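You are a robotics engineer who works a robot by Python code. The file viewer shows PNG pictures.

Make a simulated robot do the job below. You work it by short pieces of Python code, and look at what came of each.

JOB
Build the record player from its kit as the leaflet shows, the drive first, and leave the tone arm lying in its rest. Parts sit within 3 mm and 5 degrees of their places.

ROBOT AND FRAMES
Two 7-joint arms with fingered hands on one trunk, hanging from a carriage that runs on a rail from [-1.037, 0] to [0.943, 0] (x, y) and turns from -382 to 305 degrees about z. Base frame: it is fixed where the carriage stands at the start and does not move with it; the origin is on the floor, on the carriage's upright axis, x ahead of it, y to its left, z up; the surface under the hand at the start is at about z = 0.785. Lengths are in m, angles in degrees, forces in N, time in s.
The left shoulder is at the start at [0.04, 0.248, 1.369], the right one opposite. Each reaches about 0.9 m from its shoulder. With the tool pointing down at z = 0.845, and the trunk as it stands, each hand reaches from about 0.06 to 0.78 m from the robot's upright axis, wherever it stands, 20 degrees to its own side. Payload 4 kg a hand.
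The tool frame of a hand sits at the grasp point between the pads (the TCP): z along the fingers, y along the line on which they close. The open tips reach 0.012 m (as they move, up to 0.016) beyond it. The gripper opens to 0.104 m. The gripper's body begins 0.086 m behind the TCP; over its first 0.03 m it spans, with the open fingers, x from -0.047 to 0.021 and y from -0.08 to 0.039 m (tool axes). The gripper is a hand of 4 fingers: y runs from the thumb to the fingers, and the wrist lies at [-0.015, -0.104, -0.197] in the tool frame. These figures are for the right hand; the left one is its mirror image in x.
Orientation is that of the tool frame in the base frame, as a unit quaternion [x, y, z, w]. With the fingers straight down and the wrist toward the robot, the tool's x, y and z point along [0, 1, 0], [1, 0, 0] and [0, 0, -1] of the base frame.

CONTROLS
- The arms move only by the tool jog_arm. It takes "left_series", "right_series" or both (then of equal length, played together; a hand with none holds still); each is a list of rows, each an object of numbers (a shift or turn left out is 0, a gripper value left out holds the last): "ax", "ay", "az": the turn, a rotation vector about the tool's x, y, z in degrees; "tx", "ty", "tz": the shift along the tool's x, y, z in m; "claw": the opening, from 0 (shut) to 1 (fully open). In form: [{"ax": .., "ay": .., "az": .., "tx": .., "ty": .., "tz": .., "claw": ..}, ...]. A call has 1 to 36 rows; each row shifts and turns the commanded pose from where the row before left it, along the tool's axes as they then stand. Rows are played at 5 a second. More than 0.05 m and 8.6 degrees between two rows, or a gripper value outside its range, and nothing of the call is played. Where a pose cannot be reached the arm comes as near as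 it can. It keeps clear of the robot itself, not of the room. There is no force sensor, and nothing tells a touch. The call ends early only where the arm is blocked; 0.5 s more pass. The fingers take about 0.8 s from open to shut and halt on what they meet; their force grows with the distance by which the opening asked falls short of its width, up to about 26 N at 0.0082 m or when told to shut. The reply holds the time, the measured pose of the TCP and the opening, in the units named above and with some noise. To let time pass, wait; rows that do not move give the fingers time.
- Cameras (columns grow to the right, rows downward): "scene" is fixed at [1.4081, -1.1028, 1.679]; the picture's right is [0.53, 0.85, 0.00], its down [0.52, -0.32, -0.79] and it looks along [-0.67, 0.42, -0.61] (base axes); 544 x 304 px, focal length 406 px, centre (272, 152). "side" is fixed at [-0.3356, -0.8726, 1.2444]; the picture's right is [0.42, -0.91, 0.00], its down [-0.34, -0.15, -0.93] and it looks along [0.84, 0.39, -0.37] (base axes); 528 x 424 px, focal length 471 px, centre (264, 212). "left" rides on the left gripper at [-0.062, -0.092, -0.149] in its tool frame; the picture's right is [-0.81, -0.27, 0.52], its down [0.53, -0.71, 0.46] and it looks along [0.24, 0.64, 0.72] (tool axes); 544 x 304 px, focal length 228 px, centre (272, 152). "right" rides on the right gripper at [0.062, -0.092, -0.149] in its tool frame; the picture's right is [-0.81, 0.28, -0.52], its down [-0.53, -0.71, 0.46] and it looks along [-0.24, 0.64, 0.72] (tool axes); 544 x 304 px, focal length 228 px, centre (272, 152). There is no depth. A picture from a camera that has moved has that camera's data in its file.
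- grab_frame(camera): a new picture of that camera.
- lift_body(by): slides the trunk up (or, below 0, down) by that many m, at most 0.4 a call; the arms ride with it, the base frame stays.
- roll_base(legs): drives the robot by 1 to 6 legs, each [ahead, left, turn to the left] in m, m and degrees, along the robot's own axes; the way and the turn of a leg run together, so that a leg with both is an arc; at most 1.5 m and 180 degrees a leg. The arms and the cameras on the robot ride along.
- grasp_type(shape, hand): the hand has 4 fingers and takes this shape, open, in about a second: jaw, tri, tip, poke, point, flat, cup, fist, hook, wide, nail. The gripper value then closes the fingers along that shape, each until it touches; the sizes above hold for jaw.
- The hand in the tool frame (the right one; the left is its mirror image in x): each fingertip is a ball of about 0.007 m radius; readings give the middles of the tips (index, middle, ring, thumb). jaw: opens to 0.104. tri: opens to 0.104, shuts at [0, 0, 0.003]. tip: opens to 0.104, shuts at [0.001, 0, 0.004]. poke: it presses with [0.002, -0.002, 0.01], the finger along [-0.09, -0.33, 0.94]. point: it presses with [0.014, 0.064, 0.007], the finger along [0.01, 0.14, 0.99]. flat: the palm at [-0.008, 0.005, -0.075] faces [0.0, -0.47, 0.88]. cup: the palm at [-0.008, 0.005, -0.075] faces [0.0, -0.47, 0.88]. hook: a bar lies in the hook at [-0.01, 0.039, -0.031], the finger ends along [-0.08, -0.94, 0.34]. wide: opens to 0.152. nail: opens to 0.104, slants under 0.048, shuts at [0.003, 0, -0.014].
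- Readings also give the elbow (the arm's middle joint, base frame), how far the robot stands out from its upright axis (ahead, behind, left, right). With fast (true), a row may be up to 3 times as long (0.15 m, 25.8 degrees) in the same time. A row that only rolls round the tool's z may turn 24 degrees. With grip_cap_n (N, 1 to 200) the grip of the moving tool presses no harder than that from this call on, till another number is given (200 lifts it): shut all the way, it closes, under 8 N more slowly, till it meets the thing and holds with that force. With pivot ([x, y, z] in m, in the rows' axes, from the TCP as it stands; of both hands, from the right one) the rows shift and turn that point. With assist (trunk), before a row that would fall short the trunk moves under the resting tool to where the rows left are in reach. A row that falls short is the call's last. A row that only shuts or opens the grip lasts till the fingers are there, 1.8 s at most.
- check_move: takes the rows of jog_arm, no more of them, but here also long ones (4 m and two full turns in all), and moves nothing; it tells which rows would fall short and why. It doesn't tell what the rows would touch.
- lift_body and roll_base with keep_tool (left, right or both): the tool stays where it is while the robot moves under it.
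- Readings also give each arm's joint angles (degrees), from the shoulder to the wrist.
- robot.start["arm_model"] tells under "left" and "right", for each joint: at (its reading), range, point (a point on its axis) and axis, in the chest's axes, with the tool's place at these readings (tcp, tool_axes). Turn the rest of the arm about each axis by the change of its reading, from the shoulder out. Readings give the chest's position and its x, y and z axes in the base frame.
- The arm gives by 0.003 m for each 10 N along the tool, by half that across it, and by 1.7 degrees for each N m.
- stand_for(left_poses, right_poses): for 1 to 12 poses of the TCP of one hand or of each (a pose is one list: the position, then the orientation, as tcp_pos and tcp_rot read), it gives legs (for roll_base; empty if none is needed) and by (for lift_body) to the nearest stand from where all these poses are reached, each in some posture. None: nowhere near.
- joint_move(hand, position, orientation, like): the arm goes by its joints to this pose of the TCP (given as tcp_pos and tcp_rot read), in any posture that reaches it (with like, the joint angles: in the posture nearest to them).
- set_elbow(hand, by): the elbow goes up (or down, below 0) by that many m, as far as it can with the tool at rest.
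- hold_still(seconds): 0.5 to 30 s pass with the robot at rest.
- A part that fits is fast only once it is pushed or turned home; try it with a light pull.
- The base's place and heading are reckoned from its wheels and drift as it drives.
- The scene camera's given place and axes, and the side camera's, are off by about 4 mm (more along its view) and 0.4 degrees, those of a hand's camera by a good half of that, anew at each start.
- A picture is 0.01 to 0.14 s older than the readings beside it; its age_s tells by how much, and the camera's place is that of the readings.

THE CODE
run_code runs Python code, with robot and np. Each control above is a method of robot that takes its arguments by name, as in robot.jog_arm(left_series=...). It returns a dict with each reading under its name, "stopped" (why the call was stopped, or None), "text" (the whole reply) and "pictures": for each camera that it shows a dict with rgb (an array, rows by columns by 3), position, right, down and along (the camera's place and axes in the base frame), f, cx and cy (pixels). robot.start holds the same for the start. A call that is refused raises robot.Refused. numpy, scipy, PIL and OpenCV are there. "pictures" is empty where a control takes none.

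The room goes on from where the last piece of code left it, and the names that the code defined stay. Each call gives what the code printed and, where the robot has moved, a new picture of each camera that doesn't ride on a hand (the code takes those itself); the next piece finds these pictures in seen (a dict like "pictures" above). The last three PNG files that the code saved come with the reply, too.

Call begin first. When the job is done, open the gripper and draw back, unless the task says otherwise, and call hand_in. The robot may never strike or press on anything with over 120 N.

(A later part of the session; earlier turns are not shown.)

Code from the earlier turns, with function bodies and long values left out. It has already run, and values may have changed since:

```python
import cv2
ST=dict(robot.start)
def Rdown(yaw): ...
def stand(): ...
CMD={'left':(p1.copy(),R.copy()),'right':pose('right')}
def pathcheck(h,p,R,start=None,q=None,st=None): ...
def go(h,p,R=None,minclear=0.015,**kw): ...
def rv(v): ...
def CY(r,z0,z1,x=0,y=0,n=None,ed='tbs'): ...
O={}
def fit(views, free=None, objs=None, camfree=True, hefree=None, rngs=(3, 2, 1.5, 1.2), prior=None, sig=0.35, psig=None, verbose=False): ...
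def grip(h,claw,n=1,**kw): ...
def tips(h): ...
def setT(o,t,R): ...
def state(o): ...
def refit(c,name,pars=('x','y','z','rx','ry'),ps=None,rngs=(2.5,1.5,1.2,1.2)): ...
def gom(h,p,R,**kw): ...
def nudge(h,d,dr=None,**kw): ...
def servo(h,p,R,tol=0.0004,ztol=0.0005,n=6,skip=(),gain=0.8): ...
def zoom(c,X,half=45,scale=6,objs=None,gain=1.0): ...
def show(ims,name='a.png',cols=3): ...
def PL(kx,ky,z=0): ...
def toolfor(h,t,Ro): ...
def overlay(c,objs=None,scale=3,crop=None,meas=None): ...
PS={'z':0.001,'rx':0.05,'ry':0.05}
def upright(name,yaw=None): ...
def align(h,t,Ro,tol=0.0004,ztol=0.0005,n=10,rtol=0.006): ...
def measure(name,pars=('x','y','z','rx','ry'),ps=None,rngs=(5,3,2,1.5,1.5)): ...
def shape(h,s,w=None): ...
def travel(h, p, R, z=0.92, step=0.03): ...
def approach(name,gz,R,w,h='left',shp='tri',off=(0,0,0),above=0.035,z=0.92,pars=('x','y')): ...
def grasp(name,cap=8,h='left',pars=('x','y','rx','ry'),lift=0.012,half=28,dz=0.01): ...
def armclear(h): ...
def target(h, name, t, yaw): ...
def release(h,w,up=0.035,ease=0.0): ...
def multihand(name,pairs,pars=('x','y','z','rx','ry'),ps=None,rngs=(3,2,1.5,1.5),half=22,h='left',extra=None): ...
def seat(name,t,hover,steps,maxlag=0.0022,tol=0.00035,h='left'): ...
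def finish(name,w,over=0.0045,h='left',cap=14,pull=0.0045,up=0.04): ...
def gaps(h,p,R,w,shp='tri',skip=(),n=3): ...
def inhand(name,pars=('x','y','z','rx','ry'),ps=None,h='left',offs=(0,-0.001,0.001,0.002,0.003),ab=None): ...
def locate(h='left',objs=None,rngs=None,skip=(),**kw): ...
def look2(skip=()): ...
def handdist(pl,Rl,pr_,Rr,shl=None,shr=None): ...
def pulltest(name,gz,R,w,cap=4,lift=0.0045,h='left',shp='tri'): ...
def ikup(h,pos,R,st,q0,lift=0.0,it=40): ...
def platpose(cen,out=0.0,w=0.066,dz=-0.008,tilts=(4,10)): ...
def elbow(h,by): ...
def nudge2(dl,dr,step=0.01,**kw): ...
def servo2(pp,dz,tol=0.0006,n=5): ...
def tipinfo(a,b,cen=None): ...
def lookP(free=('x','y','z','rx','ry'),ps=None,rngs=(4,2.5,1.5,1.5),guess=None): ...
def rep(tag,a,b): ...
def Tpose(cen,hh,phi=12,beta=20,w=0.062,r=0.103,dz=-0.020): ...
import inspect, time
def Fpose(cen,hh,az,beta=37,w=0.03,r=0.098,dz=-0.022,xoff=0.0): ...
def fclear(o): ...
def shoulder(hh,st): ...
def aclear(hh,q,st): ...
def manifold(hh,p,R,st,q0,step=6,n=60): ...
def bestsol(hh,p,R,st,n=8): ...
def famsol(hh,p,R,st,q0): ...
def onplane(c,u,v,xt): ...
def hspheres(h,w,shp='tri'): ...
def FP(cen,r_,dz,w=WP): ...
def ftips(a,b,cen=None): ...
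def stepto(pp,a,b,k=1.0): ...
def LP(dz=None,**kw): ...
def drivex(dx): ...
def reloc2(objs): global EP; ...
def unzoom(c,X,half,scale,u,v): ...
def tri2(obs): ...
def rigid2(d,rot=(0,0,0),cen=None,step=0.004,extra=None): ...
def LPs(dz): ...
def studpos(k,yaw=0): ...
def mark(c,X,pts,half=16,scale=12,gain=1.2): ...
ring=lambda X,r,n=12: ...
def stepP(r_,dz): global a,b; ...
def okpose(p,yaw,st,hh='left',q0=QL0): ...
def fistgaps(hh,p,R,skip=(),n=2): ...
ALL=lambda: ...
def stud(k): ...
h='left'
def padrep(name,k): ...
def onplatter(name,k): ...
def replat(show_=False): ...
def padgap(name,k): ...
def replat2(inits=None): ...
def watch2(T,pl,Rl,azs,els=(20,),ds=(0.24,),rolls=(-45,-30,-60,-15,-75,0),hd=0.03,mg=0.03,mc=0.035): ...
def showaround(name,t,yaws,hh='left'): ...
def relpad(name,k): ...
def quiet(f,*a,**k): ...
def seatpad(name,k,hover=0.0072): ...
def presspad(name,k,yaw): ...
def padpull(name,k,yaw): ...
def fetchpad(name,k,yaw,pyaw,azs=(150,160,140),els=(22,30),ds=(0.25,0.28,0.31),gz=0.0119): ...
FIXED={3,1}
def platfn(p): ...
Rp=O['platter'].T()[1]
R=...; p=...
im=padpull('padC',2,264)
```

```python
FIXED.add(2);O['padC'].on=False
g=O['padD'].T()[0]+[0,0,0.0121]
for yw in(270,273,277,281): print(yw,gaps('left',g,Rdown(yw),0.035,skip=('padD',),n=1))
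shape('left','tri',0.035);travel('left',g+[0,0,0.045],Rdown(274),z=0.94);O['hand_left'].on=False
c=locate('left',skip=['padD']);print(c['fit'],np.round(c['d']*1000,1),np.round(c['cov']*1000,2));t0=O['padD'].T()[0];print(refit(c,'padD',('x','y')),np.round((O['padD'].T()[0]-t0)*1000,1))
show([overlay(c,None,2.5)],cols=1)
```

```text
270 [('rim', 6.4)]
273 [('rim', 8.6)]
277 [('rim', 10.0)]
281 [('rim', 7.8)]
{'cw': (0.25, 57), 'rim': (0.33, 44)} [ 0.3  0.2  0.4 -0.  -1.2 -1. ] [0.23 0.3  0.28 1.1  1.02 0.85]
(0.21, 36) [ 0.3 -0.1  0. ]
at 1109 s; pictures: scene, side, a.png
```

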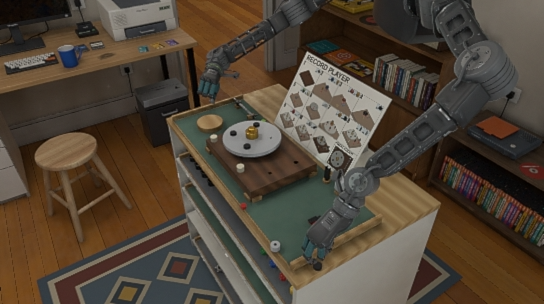

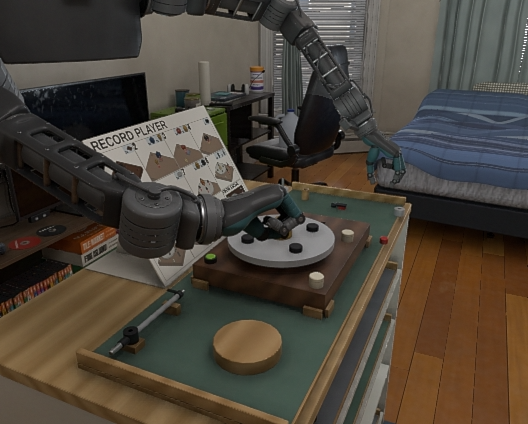

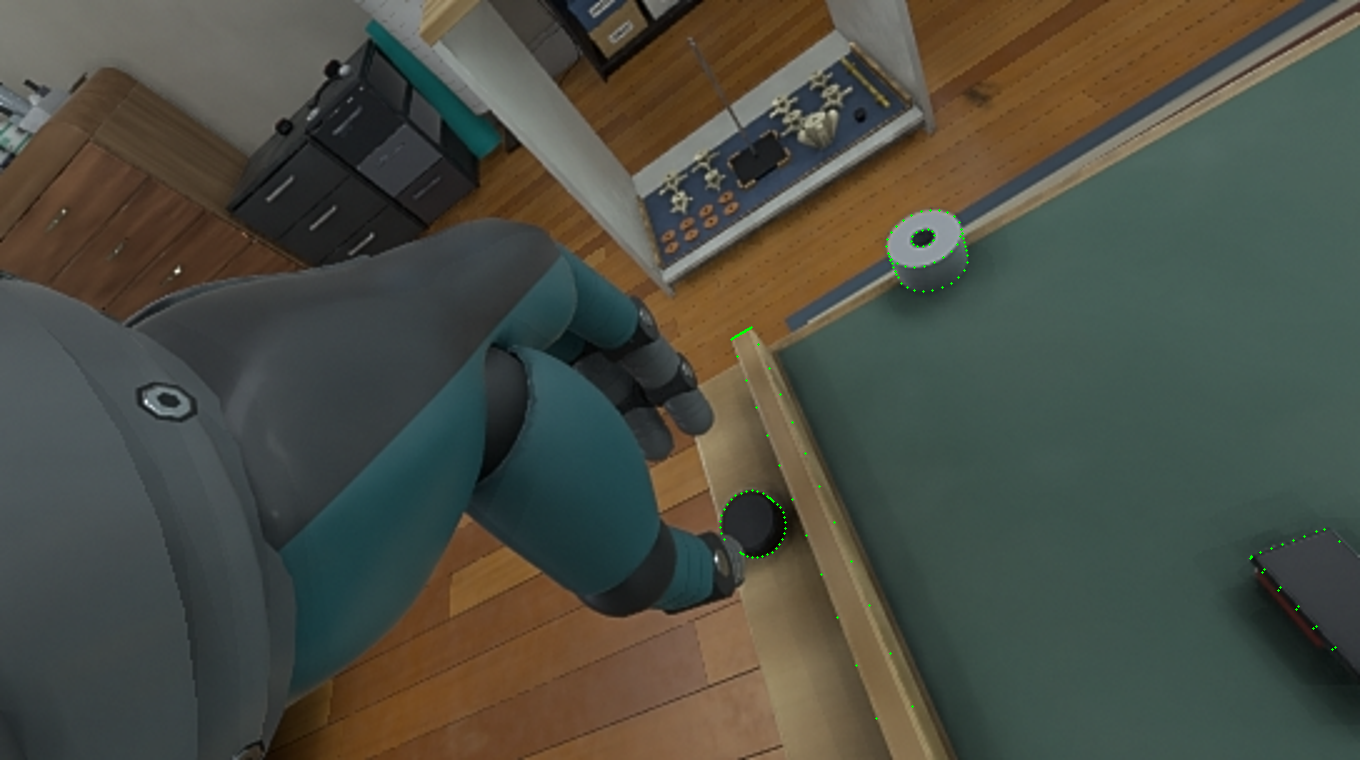

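```python
approach('padD',0.0123,Rdown(275),0.035,z=0.84)
im=grasp('padD',cap=7,dz=0.0045,half=26);show(im,cols=4)
```

```text
seen (0.19, 35) moved [-0.   0.1  0. ]
servo 5 err [-0.3   1.    0.15] [ 0.01  0.1  -0.16]
before (0.26, 37) padD pos [ 913.3 -657.5  785. ] tilt [-1.5  1.1] yaw 0.0
closed (0.43, 10) padD pos [ 912.4 -655.9  785. ] tilt [ 1.3 -0.9] yaw 0.0 w 0.009 [[-8.8, 13.2, 5.4], [7.3, 12.1, 5.3], [-0.2, -19.7, 3.7]]
lifted (0.14, 14) padD pos [ 910.9 -658.2  796.5] tilt [-0.8  0.5] yaw -0.0 shift [ 0.1 -2.1  0.1]
at 1117 s; pictures: scene, side, a.png
```

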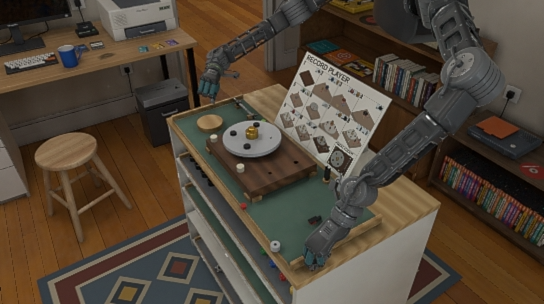

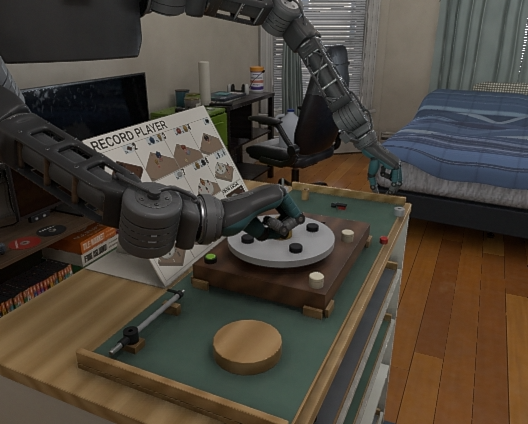

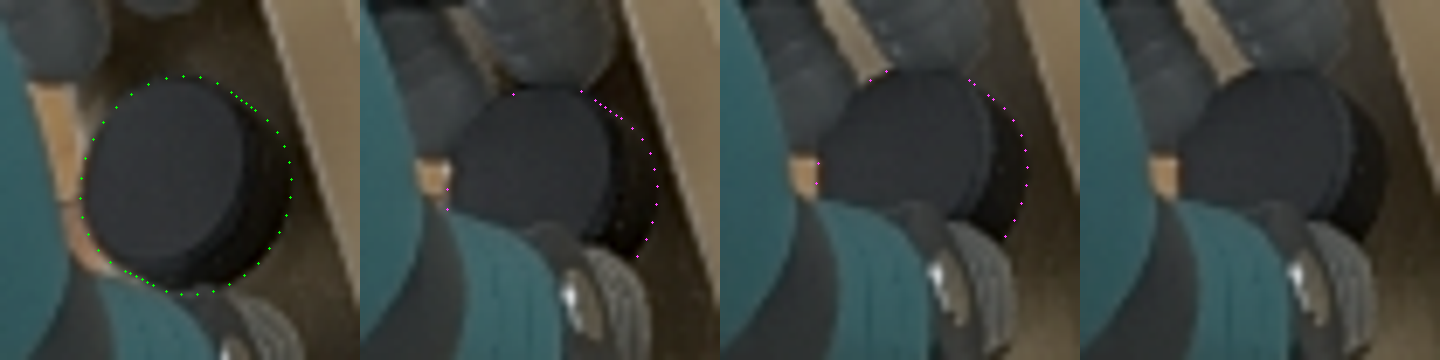

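```python
name='padD';k=0;pyaw=272
go(h,[*CMD[h][0][:2],0.935],step=0.015,quiet=True);print(tips('left'),ST['left_width'])
go(h,[0.68,-0.58,0.935],quiet=True);print(ST['left_joint angles'],ST['left_elbow'],armclear('left'))
t=stud(k);p,R=target(h,name,t+[0,0,0.045],pyaw);print(pathcheck(h,p,R),pathcheck(h,p-[0,0,0.04],R))
watch2(t+[0,0,0.007],p-[0,0,0.04],R,(160,150,170),(22,30),(0.25,0.28,0.31))
travel(h,p,R,z=0.935);print('arm',armclear('left'),armclear('right'))
a,b=replat2([(0,0)]);prs=showaround(name,stud(k)+[0,0,0.016],(pyaw-14,pyaw+10,pyaw));print('arm',armclear('left'),armclear('right'))
ims=multihand(name,prs,ps=dict(PS,rx=0.05,ry=0.05,x=0.002,y=0.002,z=0.002),half=20,rngs=(4,3,2,1.5));show(ims,cols=4)
```

```text
[[-0.0087  0.0127  0.0045]
 [ 0.0088  0.0138  0.0043]
 [ 0.0257 -0.0041 -0.0661]
 [ 0.0001 -0.0191  0.0039]] 0.0117
[81.5, 78.2, -113.7, 120.1, 28.7, -60.1, 95.0] [0.9673, -0.3333, 1.2953] 0.184
(0.128, 0.92, 22.7, array([ 52.,  44., -79., 115.,  22., -89.,  96.])) (0.106, 0.88, 23.5, array([ 46.,  42., -78., 111.,  17., -86.,  95.]))
watch 160 22 0.25 -45 (0.082, 0.936, 36.1)
arm 0.136 0.08
1.39 (0.23, 345) platter pos [ 412.6 -563.4  872.5] tilt [-1.  -0.1] yaw 1.0
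1.39 (0.23, 345) platter pos [ 412.6 -563.4  872.5] tilt [-1.  -0.1] yaw 1.0
1.39 (0.23, 345) platter pos [ 412.6 -563.4  872.5] tilt [-1.  -0.1] yaw 1.0
1.39 (0.23, 345) platter pos [ 412.6 -563.4  872.5] tilt [-1.  -0.1] yaw 1.0
(0.25, 304) platter pos [ 412.9 -563.1  872.3] tilt [-1.  -0.1] yaw 1.0
[-0.9  0.7 -0.4 -0.1 -0.5  0.5] [ 0.5  1.   0.8  1.2  0.9 -0.6] [ 247.3 -435.8  969.8]
(0.22, 343) platter pos [ 412.5 -563.4  872.4] tilt [-1.1 -0.1] yaw 1.0
[ 0.4  1.1  0.4 -0.2 -1.7 -0.5] [ 0.   0.7  0.7  0.5 -0.1  0.4] [ 246.6 -435.9  970.1]
(0.22, 328) platter pos [ 412.5 -563.2  871.9] tilt [-1.1 -0.2] yaw 1.0
[-0.8 -0.3  0.7 -0.2  0.5  0.2] [ 0.1  0.8  0.5  2.  -0.2 -0.7] [ 246.9 -435.9  969.6]
arm 0.118 0.079
multi (0.15, 49) shift [-0.4  1.2  1.8] [ 0.7 -0.4  0. ] padD pos [ 456.6 -513.5  889.7] tilt [-0.5 -1. ] yaw -2.8 sd [ 0.1   0.16  0.08 13.75  7.15]
at 1129 s; pictures: scene, side, a.png
```

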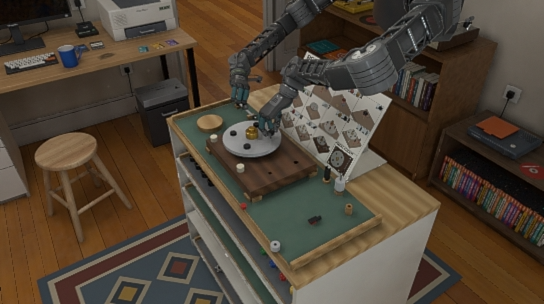

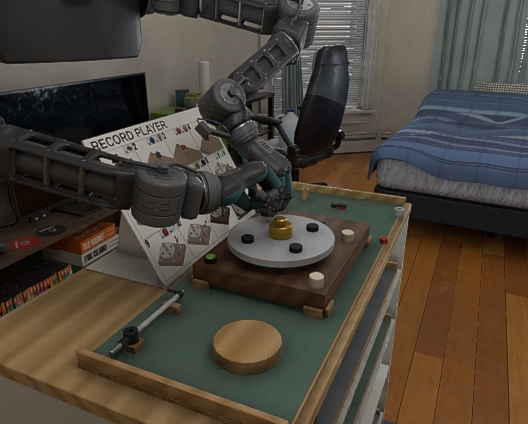

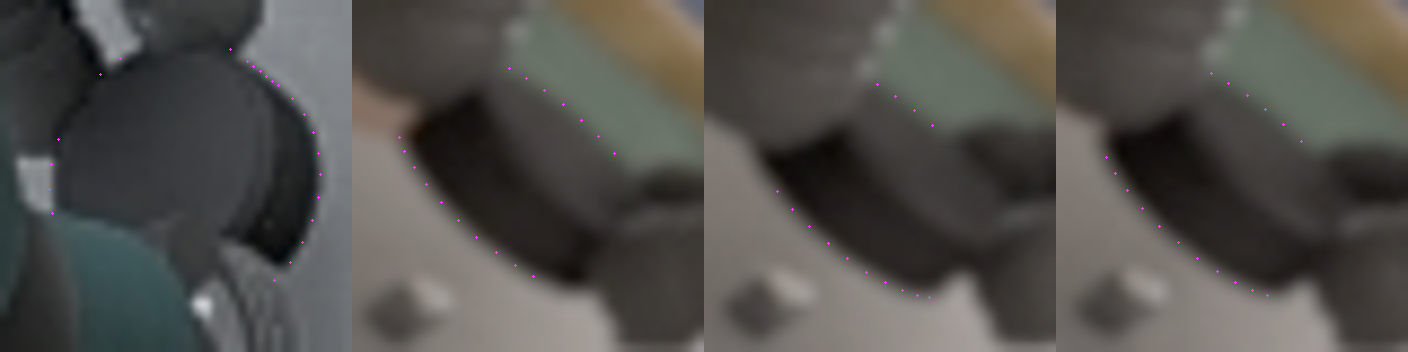

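```python
print(gaps('left',stud(0)+[0,0,0.011],Rdown(272),0.034,skip=('padD','platter'),n=2))
d=seatpad('padD',0,hover=0.0088)
```

```text
[('weight', 9.2), ('sub', 14.0)]
aligned 4 [-0.   0.2  9.3] [-1.1 -0.1]
  pad-stud [0.2 0.3 6.9] lag -0.4 [-1.1 -0.1]
  pad-stud [0.2 0.2 5.7] lag 0.3 [-1.1 -0.1]
  pad-stud [-0.2  0.7  5.4] lag 0.7 [-0.4  0.3]
  pad-stud [-0.1  0.7  2.2] lag 0.3 [-0.9 -0.1]
  pad-stud [-0.6 -0.1  0.8] lag 0.4 [-0.5 -0.2]
(0.23, 320) platter pos [ 412.6 -562.9  872.4] tilt [-0.7  0.3] yaw 1.6
   pad-stud [-0.3 -0.2  0.2] (0.33, 64) hand z 930.5 w 0.0348
at 1136 s; pictures: scene, side, a.png
```

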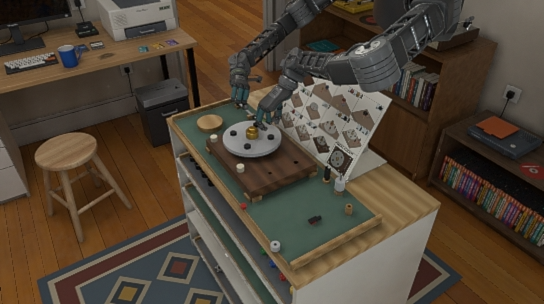

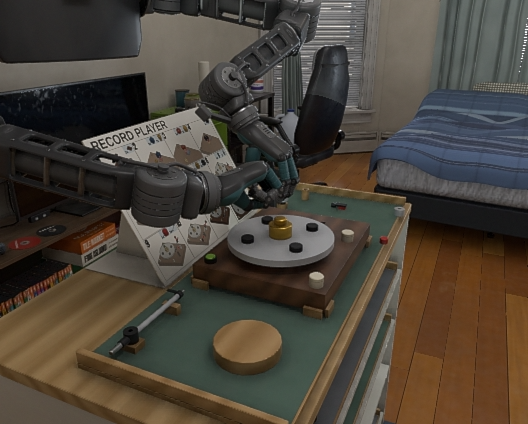

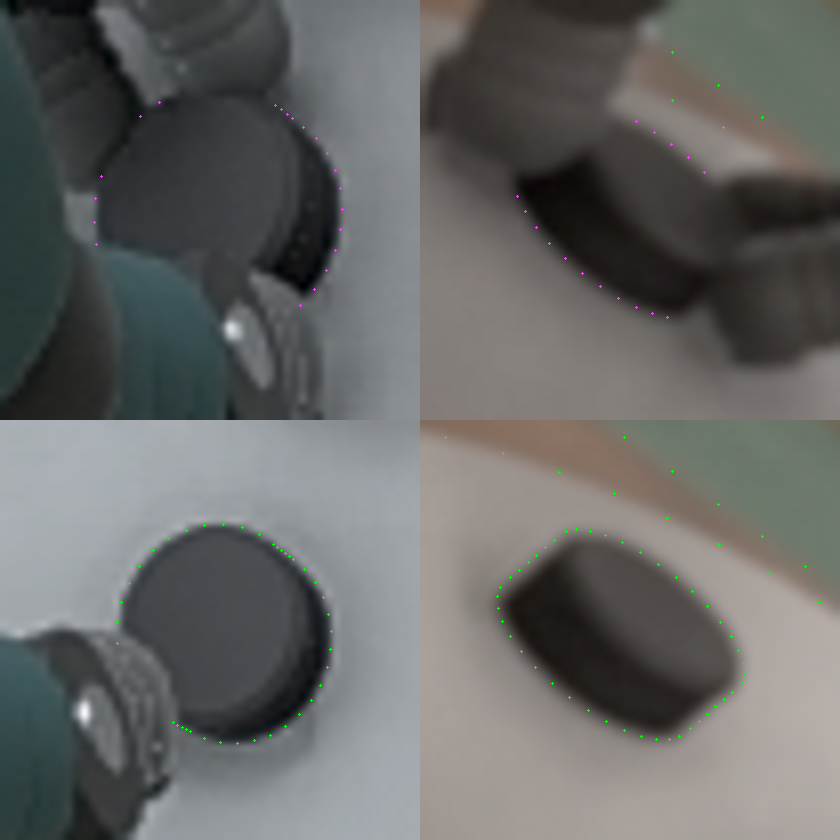

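```python
presspad('padD',0,268)
im=padpull('padD',0,274);show(im,cols=2)
FIXED.add(0);O['padD'].on=False
```

```text
servo 1 err [-0.4  -0.07  0.68] [ 0.01 -0.25  0.11]
press cmd:tip-above-top 2:0.4 5:-0.8 8:-2.1 10:-2.7 12:-3.6 15:-3.8 lag 8.9
1.41 (0.2, 341) platter pos [ 413.1 -562.6  872.5] tilt [0.2 0.7] yaw 2.2
1.41 (0.2, 341) platter pos [ 413.1 -562.6  872.5] tilt [0.2 0.7] yaw 2.2
1.41 (0.2, 341) platter pos [ 413.1 -562.6  872.5] tilt [0.2 0.7] yaw 2.2
1.41 (0.2, 341) platter pos [ 413.1 -562.6  872.5] tilt [0.2 0.7] yaw 2.2
servo 2 err [-0.12 -0.2   0.43] [ 0.01  0.1  -0.08]
(0.21, 321) platter pos [ 414.3 -562.6  872.3] tilt [1.5 1.1] yaw 2.3
   pad-stud [0.  0.1 0.4] (0.25, 23) hand z 882.6 w 0.0148
(0.24, 322) platter pos [ 414.1 -562.8  872.2] tilt [1.  1.2] yaw 2.3
   pad-stud [-0.1  0.1  0.4] (0.16, 24) hand z 883.1 w 0.0149
(0.21, 321) platter pos [ 413.2 -563.2  872.1] tilt [0.  0.6] yaw 2.2
   pad-stud [-0.1  0.1  0.4] (0.21, 27) hand z 885.3 w 0.0148
fast
(0.22, 319) platter pos [ 413.1 -562.9  872.4] tilt [-0.1  0.5] yaw 2.5
   pad-stud [ 0.  -0.1  0.3] (0.31, 64) hand z 929.6 w 0.0316
at 1161 s; pictures: scene, side, a.png
```

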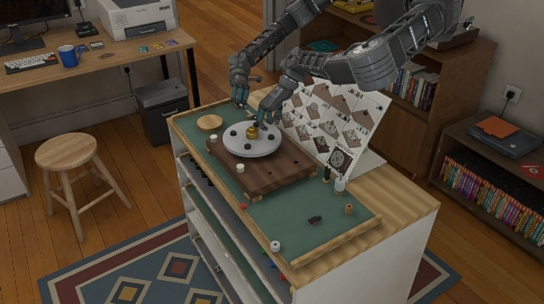

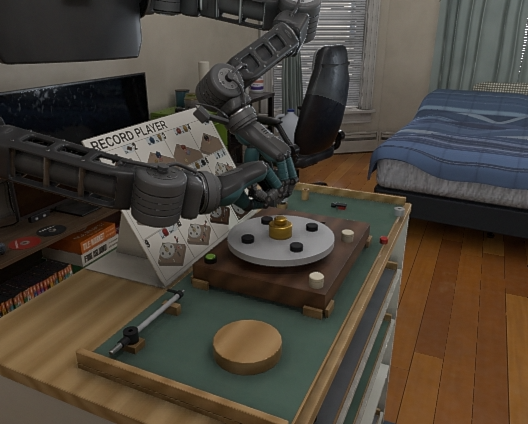

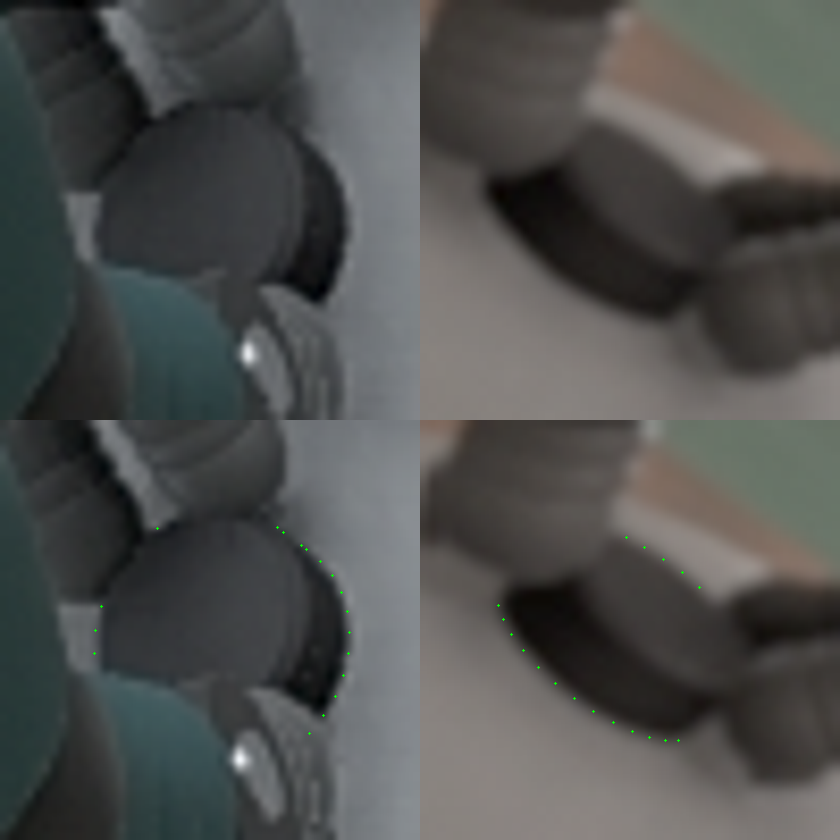

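```python
def platyaw():
    R=O['platter'].T()[1];return np.degrees(np.arctan2(R[1,0],R[0,0]))
R=Rdown(274);g=stud(0)+[0,0,0.0125];shape('left','tri',0.034);travel('left',g+[0,0,0.014],R,z=g[2]+0.04);nudge('left',[0,0,-0.013],step=0.005);servo('left',g,R,tol=0.0006,ztol=0.0005,n=3)
grip('left',0,n=3,grip_cap_n=3);replat()
for i in range(4):
    y=platyaw()
    if abs(y)<0.5: break
    nudge('left',np.radians(-y)*0.066*np.array([-0.72,0.69,0])*0.9,step=0.0015,check=False);replat()
release('left',0.034,up=0.05);a,b=replat()
setT(O['weight'],*O['platter'].T());print(refit([a,b],'weight',('x','y','z')),state('weight'))
```

```text
servo 3 err [-0.37 -0.41 -0.86] [0.17 0.08 0.07]
(0.22, 351) platter pos [ 413.2 -562.8  872.2] tilt [0.  0.8] yaw 2.8
(0.23, 354) platter pos [ 414.4 -563.7  872.1] tilt [ 1.4 -0.1] yaw 0.8
(0.22, 360) platter pos [ 414.7 -563.3  872. ] tilt [1.6 0.4] yaw -0.3
(0.24, 410) platter pos [ 413.2 -563.1  872.3] tilt [0.1 0.5] yaw -0.8
(0.36, 133) weight pos [ 413.1 -562.2  872.7] tilt [0.1 0.5] yaw -0.8
at 1171 s; pictures: scene, side
```

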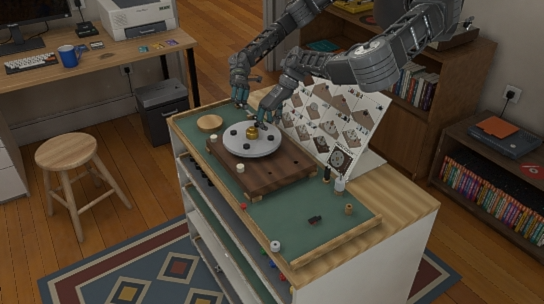

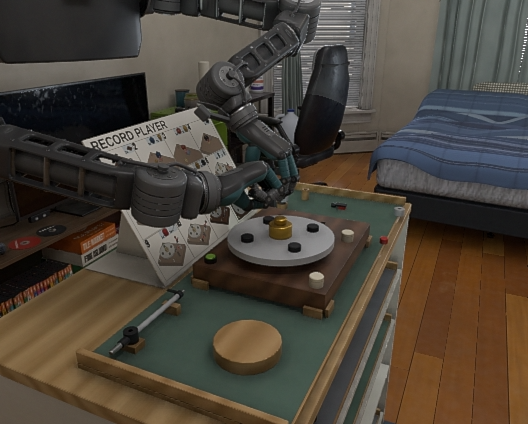

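```python
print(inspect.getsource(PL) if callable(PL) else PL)
tP=PL('px','py');tS=PL('sx','sy');print(tP,tS,{k:round(v*1000,1) for k,v in O['plinth'].p.items()})
g=O['post'].T()[0]+[0,0,0.043]
for yw in range(170,280,15): print(yw,gaps('left',g,Rdown(yw),0.042,skip=('post','postring'),n=2),okpose(g,yw,stand()),'| place',gaps('left',tP+[0,0,0.022],Rdown(yw),0.042,skip=('plinth',),n=1),okpose(tP+[0,0,0.022],yw,stand()))
g=O['rest'].T()[0]+[0,0,0.046]
for yw in (180,270): print(yw,gaps('left',g,Rdown(yw),0.028,skip=('rest','restring','post'),n=2),okpose(g,yw,stand()),'| place',gaps('left',tS+[0,0,0.034],Rdown(yw),0.028,skip=('plinth',),n=1),okpose(tS+[0,0,0.034],yw,stand()))
```

```text
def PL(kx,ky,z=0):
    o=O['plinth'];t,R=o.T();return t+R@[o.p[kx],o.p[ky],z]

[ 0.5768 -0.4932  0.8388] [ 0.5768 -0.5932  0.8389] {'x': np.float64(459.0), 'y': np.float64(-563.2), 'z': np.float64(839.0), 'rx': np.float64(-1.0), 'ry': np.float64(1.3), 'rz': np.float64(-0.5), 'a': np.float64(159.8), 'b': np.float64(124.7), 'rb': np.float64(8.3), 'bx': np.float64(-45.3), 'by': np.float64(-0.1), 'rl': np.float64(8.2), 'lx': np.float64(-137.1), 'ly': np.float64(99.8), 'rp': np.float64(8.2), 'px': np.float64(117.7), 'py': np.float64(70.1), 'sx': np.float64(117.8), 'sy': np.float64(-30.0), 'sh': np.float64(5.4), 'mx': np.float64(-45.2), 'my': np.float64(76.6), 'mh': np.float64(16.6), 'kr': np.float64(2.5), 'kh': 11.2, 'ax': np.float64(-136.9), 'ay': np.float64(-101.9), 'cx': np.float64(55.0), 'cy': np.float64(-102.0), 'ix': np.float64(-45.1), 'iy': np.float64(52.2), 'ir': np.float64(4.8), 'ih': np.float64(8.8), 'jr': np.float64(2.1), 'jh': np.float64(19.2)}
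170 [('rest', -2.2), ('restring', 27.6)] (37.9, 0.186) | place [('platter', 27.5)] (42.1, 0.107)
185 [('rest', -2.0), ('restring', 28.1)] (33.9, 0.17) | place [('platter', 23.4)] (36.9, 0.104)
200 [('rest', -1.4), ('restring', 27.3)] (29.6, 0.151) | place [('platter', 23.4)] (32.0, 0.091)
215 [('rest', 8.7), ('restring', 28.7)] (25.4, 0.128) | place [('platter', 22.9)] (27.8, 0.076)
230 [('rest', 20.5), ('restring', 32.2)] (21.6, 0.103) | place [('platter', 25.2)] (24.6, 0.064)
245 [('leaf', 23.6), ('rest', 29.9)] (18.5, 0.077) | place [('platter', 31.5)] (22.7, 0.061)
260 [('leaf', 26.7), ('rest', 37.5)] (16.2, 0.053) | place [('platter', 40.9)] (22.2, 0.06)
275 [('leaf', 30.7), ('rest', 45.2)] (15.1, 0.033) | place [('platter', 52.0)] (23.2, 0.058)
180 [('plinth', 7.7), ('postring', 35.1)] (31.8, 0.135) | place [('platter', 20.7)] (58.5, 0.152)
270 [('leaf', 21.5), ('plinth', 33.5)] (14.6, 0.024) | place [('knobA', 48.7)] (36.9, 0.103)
at 1171 s; pictures: none, as the robot has not moved
```

```python
g=O['post'].T()[0]+[0,0,0.043]
shape('left','tri',0.042)
travel('left',g+[0,0,0.075],Rdown(250),z=0.94);O['hand_left'].on=False;w1=locate('left',skip=['post']);print(armclear('left'))
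travel('left',g+[0,0,0.075],Rdown(195),z=0.92);w2=locate('left',skip=['post'])
travel('left',g+[0,0,0.06],Rdown(228),z=0.90);w3=locate('left',skip=['post']);print(armclear('left'),ST['left_joint angles'])
r=fit([w1,w2,w3],{'post':['x','y','rx','ry'],'rest':['x','y','rx','ry','rz']},objs=ALL(),rngs=(3,2,1.3,1.2),verbose=True,psig={'rx':.03,'ry':.03,'rz':.05});print(r)
X=O['post'].T()[0]+[0,0,0.045];Y=O['rest'].T()[0]+[0,0,0.035]
show([zoom(v,X,50,4.5,None,1.3) for v in(w1,w2,w3)]+[zoom(v,Y,40,4.5*50/40,None,1.6) for v in(w1,w2,w3)],'a.png',3)
```

```text
0.096
0.127 [63.8, 102.3, -112.8, 130.4, 21.3, -19.2, 51.0]
post (0.28, 170) x=730.8(0.1) y=-435.4(0.1) rx=-0.1(0.1) ry=0.2(0.1)
rest (0.42, 164) x=668.7(0.2) y=-435.2(0.2) rx=0.5(0.2) ry=0.2(0.2) rz=0.5(0.4)
{'plinth': (0.27, 214), 'knobA': (0.33, 83), 'knobB': (0.36, 10), 'cap': (0.22, 42), 'post': (0.28, 170), 'stand': (0.26, 97), 'rim': (0.17, 31), 'restring': (0.32, 109), 'postring': (0.3, 58), 'rest': (0.42, 164), 'motor': (0.46, 9), 'platter': (0.22, 389), 'arm': (0.5, 54), 'lamp': (0.28, 44), 'blk2': (0.34, 23)}
at 1182 s; pictures: scene, side, a.png
```

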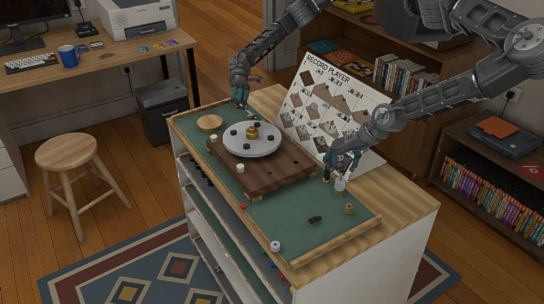

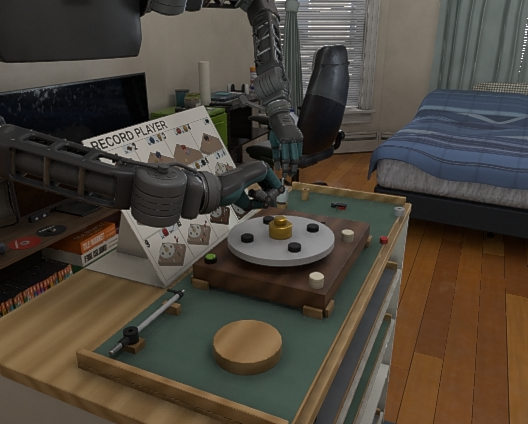

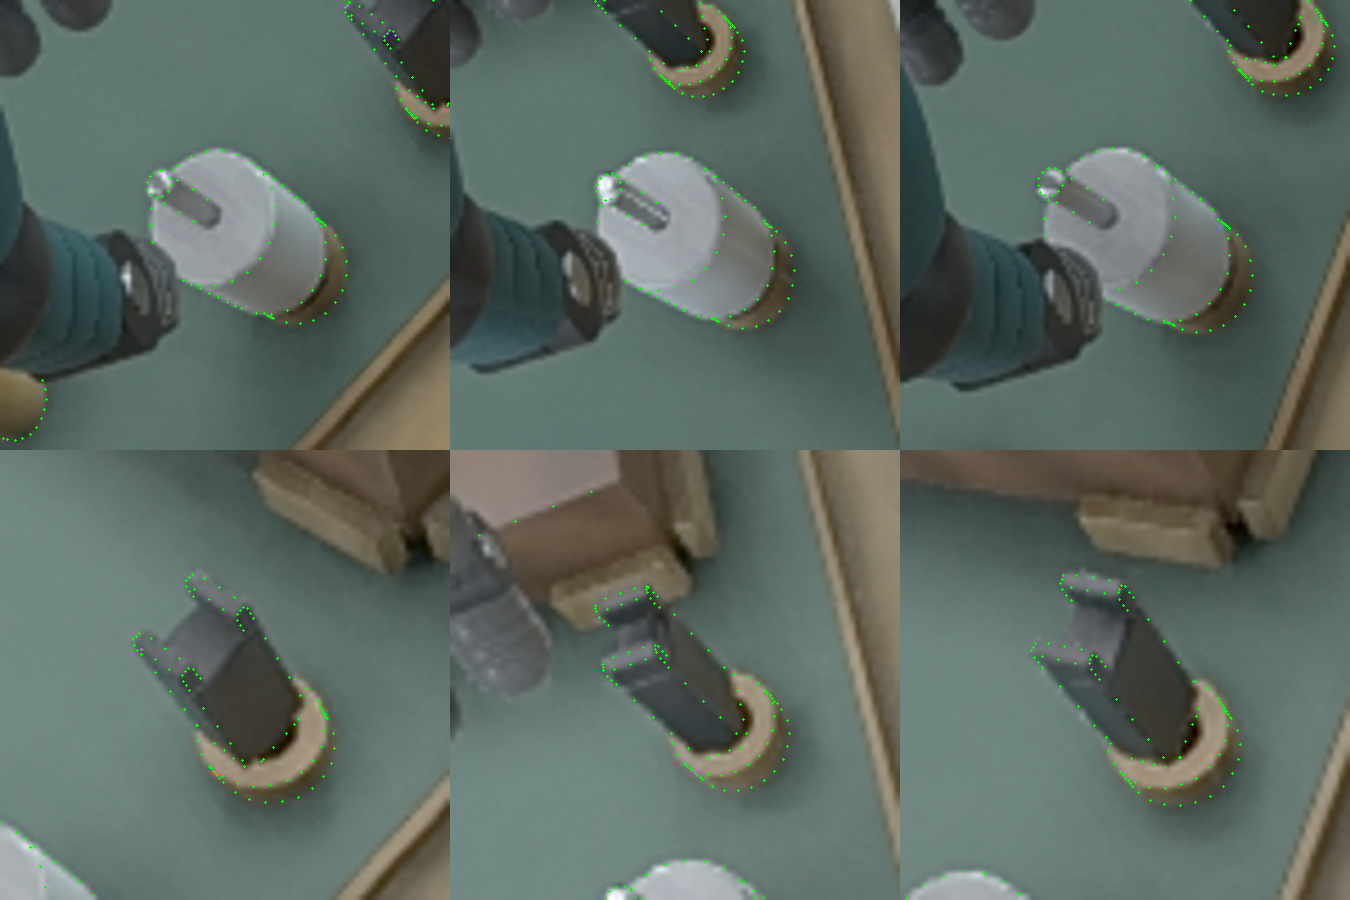

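```python
approach('post',0.043,Rdown(228),0.042,z=0.897,above=0.06)
im=grasp('post',cap=10,dz=0.04,half=45,lift=0.012)
nudge('left',[0,0,0.02],step=0.005);c=locate('left');print(refit(c,'post',('x','y','z','rx','ry'),PS),state('post'))
show(im+[zoom(c,O['post'].T()[0]+[0,0,0.035],45,4,o_,1.3) for o_ in(None,[])],cols=3)
```

```text
seen (0.32, 54) moved [0. 0. 0.]
servo 5 err [ 0.34 -0.62  0.02] [ 0.01  0.51 -0.35]
before (0.29, 27) post pos [ 731.  -435.1  794. ] tilt [ 0.  -0.3] yaw 0.0
closed (0.42, 21) post pos [ 731.5 -433.8  794. ] tilt [-0.  -1.9] yaw 0.0 w 0.0229 [[-8.6, 17.2, 3.5], [9.3, 17.8, 3.4], [0.4, -21.0, 3.3]]
lifted (0.36, 21) post pos [ 730.7 -434.3  805.3] tilt [-0.6 -2.6] yaw 0.0 shift [-0.1 -0.1  0. ]
(0.33, 20) post pos [ 730.4 -436.5  825.6] tilt [-0.4 -2.2] yaw 0.0
at 1190 s; pictures: scene, side, a.png
```

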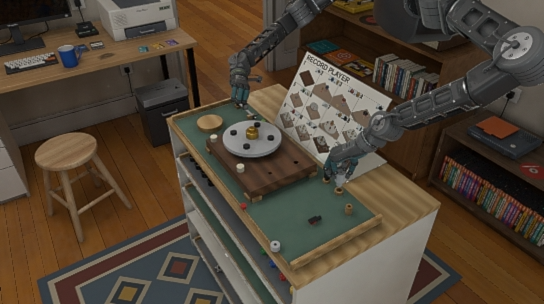

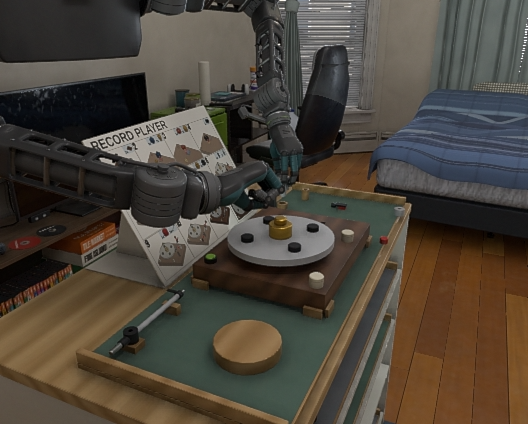

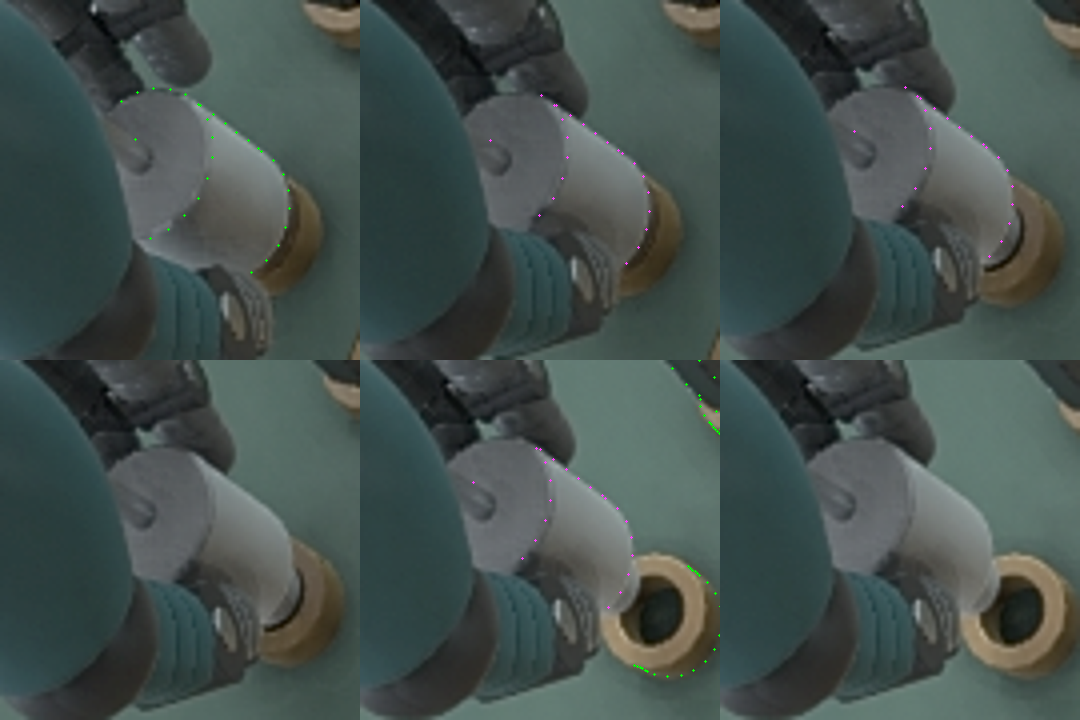

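```python
O['post'].fn=lambda p:[CY(p.r0,p.b0,p.h0,ed='sB'),CY(p.r,p.h0,p.h,ed='sTB'),CY(p.r2,p.h,p.h2-0.002,n=12,ed='s')];O['post'].p['b0']=0.002
go(h,[*CMD[h][0][:2],0.93],step=0.015,quiet=True)
p,R=target(h,'post',tP+[0,0,0.025],215);watch2(tP+[0,0,0.03],p-[0,0,0.03],R,(165,160,170,175),(18,24),(0.25,0.28))
travel(h,p,R,z=0.93);print('arm',armclear('left'),armclear('right'))
prs=showaround('post',tP+[0,0,0.02],(245,225,205))
ims=multihand('post',prs,ps=dict(PS,rx=0.05,ry=0.05,x=0.002,y=0.002,z=0.002,r0=0.0005,b0=0.002),half=52,rngs=(4,3,2,1.5),extra=('r0','b0'));print({k:round(v*1000,1) for k,v in O['post'].p.items()})
show(ims+[zoom(prs[0][1],tP+[0,0,0.045],52,176/52,[],1.5)]+[zoom(x,tP+[0,0,0.02],40,176/40,None,1.5) for x in prs[-1]],cols=4)
```

```text
watch 165 24 0.28 -45 (0.036, 0.939, 35.6)
arm 0.141 0.034
(0.22, 328) platter pos [ 413.  -562.8  872.6] tilt [0.1 0.6] yaw -0.9
[ 0.3  1.   0.6  0.2  1.9 -0.9] [-0.   0.6 -0.   2.6  0.7 -1.5] [ 334.3 -426.1  977.4]
(0.21, 327) platter pos [ 413.2 -562.8  872.3] tilt [0.1 0.6] yaw -0.8
[-1.   0.4 -0.2 -0.1  0.2 -0.2] [ 0.1  0.5 -0.2  2.6  0.2 -1.2] [ 334.6 -426.3  977.1]
(0.24, 263) platter pos [ 413.2 -563.   872.2] tilt [-0.   0.6] yaw -0.9
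[-0.2  0.7  0.  -0.2 -0.6 -0.8] [ 0.1  0.4 -0.4  2.5 -0.2 -0.9] [ 334.3 -426.7  977.5]
multi (0.49, 111) shift [-0.5 -1.2  0. ] [-1.4  1.2 -0. ] post pos [ 576.1 -495.   858.2] tilt [1.1 1.1] yaw -22.4 sd [0.13 0.13 0.08 3.57 3.52 0.08 0.18]
{'x': np.float64(576.1), 'y': np.float64(-495.0), 'z': np.float64(858.2), 'rx': np.float64(-23.9), 'ry': np.float64(20.6), 'rz': 0.0, 'r0': np.float64(7.8), 'h0': np.float64(21.2), 'r': np.float64(15.1), 'h': np.float64(54.2), 'r2': np.float64(2.7), 'h2': np.float64(80.0), 'b0': np.float64(1.9)}
at 1200 s; pictures: scene, side, a.png
```

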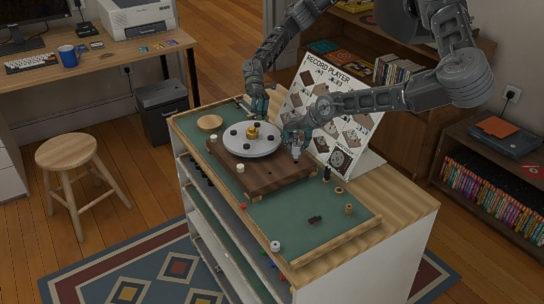

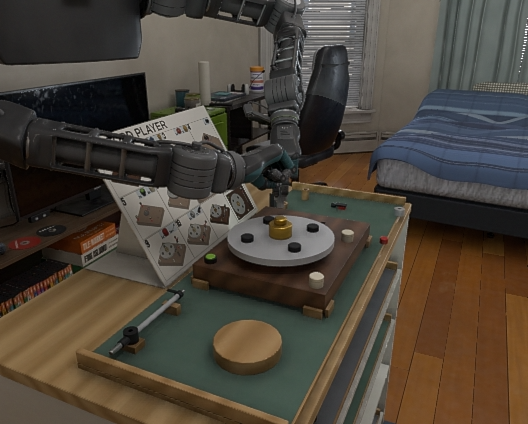

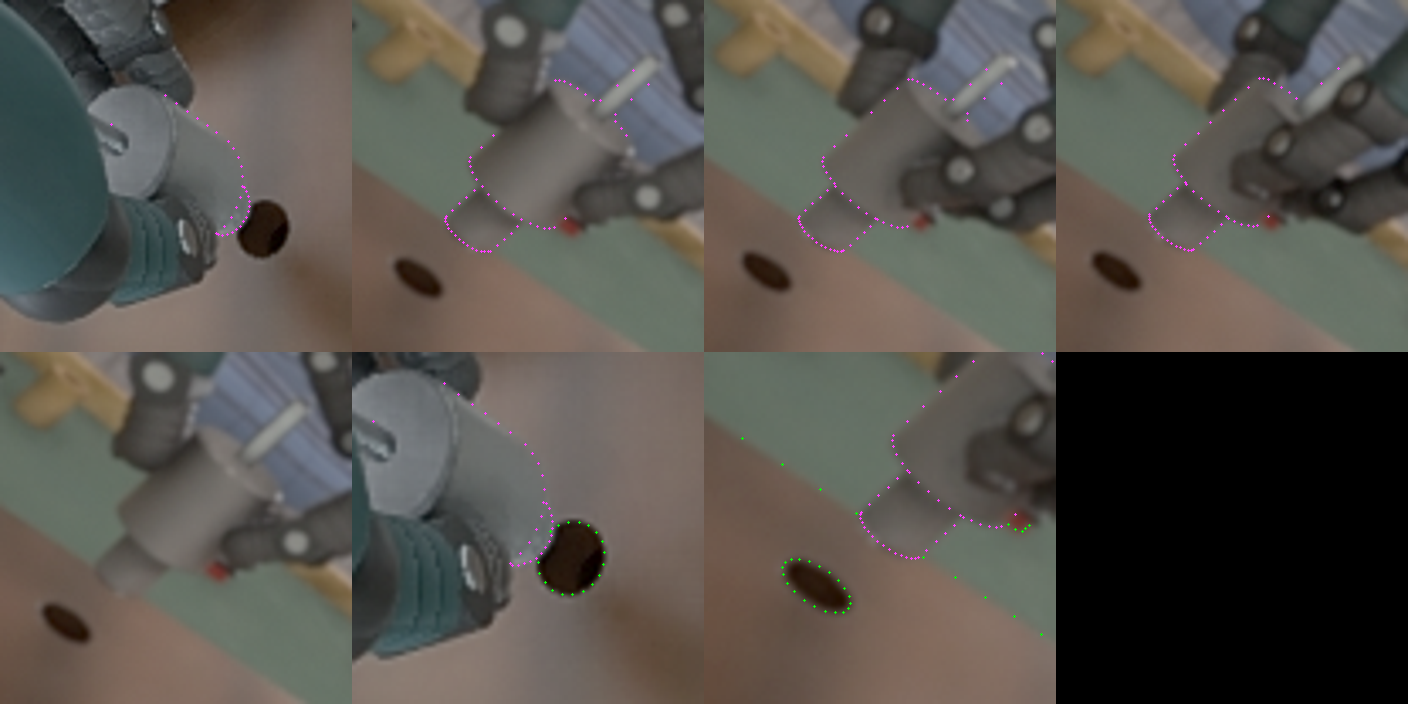

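```python
tPs=tP-[0,0,0.0212]
align('left',tPs+[0,0,0.026],upright('post'),tol=0.001,ztol=0.001,n=4);a,b=inhand('post',offs=(0,))
lag,im=seat('post',tPs,0.0218,[0.0025,0.003,0.004,0.004,0.004,0.003,0.0015]);show(im,cols=2)
```

```text
align 3 err [-0.71 -0.    0.58] [ 0.02  0.16 -0.03]
inhand 0.98 (0.39, 49) shift [-0.3  0.5 -0.3] [ 0.3  0.6 -0. ] post pos [ 577.2 -492.7  842.7] tilt [ 0.5 -0.2] yaw -22.4
align 2 err [ 0.15  0.18 -0.35] [-0.1  -0.24 -0.04]
  cmd 2.5 lag -0.1 [ 576.5 -493.8  837.1]  slip [-0.  -0.1 -0. ] (0.25, 25)
  cmd 5.5 lag 0.2 [ 577.  -492.9  834.5]  slip [ 0.1  0.1 -0.2] (0.16, 12)
  cmd 9.5 lag -0.1 [ 577.1 -492.7  830.1]  slip [ 0.1 -0.  -0.2] (0.14, 15)
  cmd 13.5 lag 0.3 [ 577.3 -493.2  826.5]  slip [ 0.1  0.1 -0.2] (0.12, 15)
  cmd 17.5 lag 0.2 [ 576.8 -493.8  822.4]  slip [ 0.1  0.1 -0.3] (0.11, 17)
  cmd 20.5 lag 0.2 [ 576.3 -493.3  819.4]  slip [ 0.2  0.  -0.2] (0.12, 18)
  cmd 22.0 lag 0.3 [ 576.2 -493.2  818. ]  slip [ 0.1  0.  -0.2] (0.14, 18)
at 1207 s; pictures: scene, side, a.png
```

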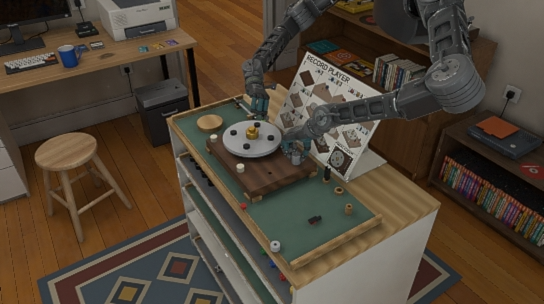

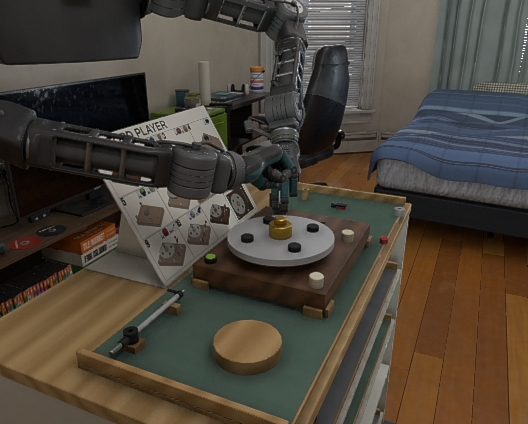

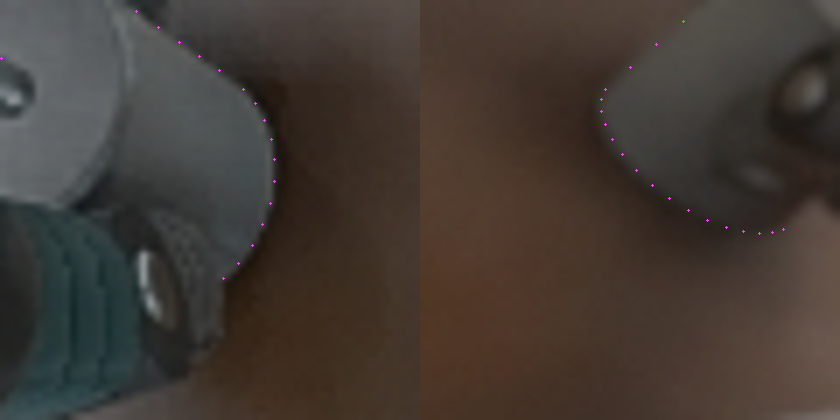

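```python
fast=finish('post',0.042,over=0.0065,cap=20,up=0.065)
a,b=measure('post');print(np.round((O['post'].T()[0]-tPs)*1000,1))
show([zoom(x,tP+[0,0,0.025],45,5,['post'],1.5) for x in(a,b)],'b.png',2)
```

```text
hand/part z: start 861.1/817.9 pushed 859.8/817.9 eased 861.2/817.9 pulled 862.9/817.8
measure (0.3, 67) post pos [ 577.  -493.3  818.1] tilt [ 0. -0.] yaw -22.4
fast
measure (0.31, 67) post pos [ 577.1 -493.3  818.1] tilt [-0.1  0.1] yaw -22.4
[ 0.3 -0.1  0.5]
at 1216 s; pictures: scene, side, a.png, b.png
```

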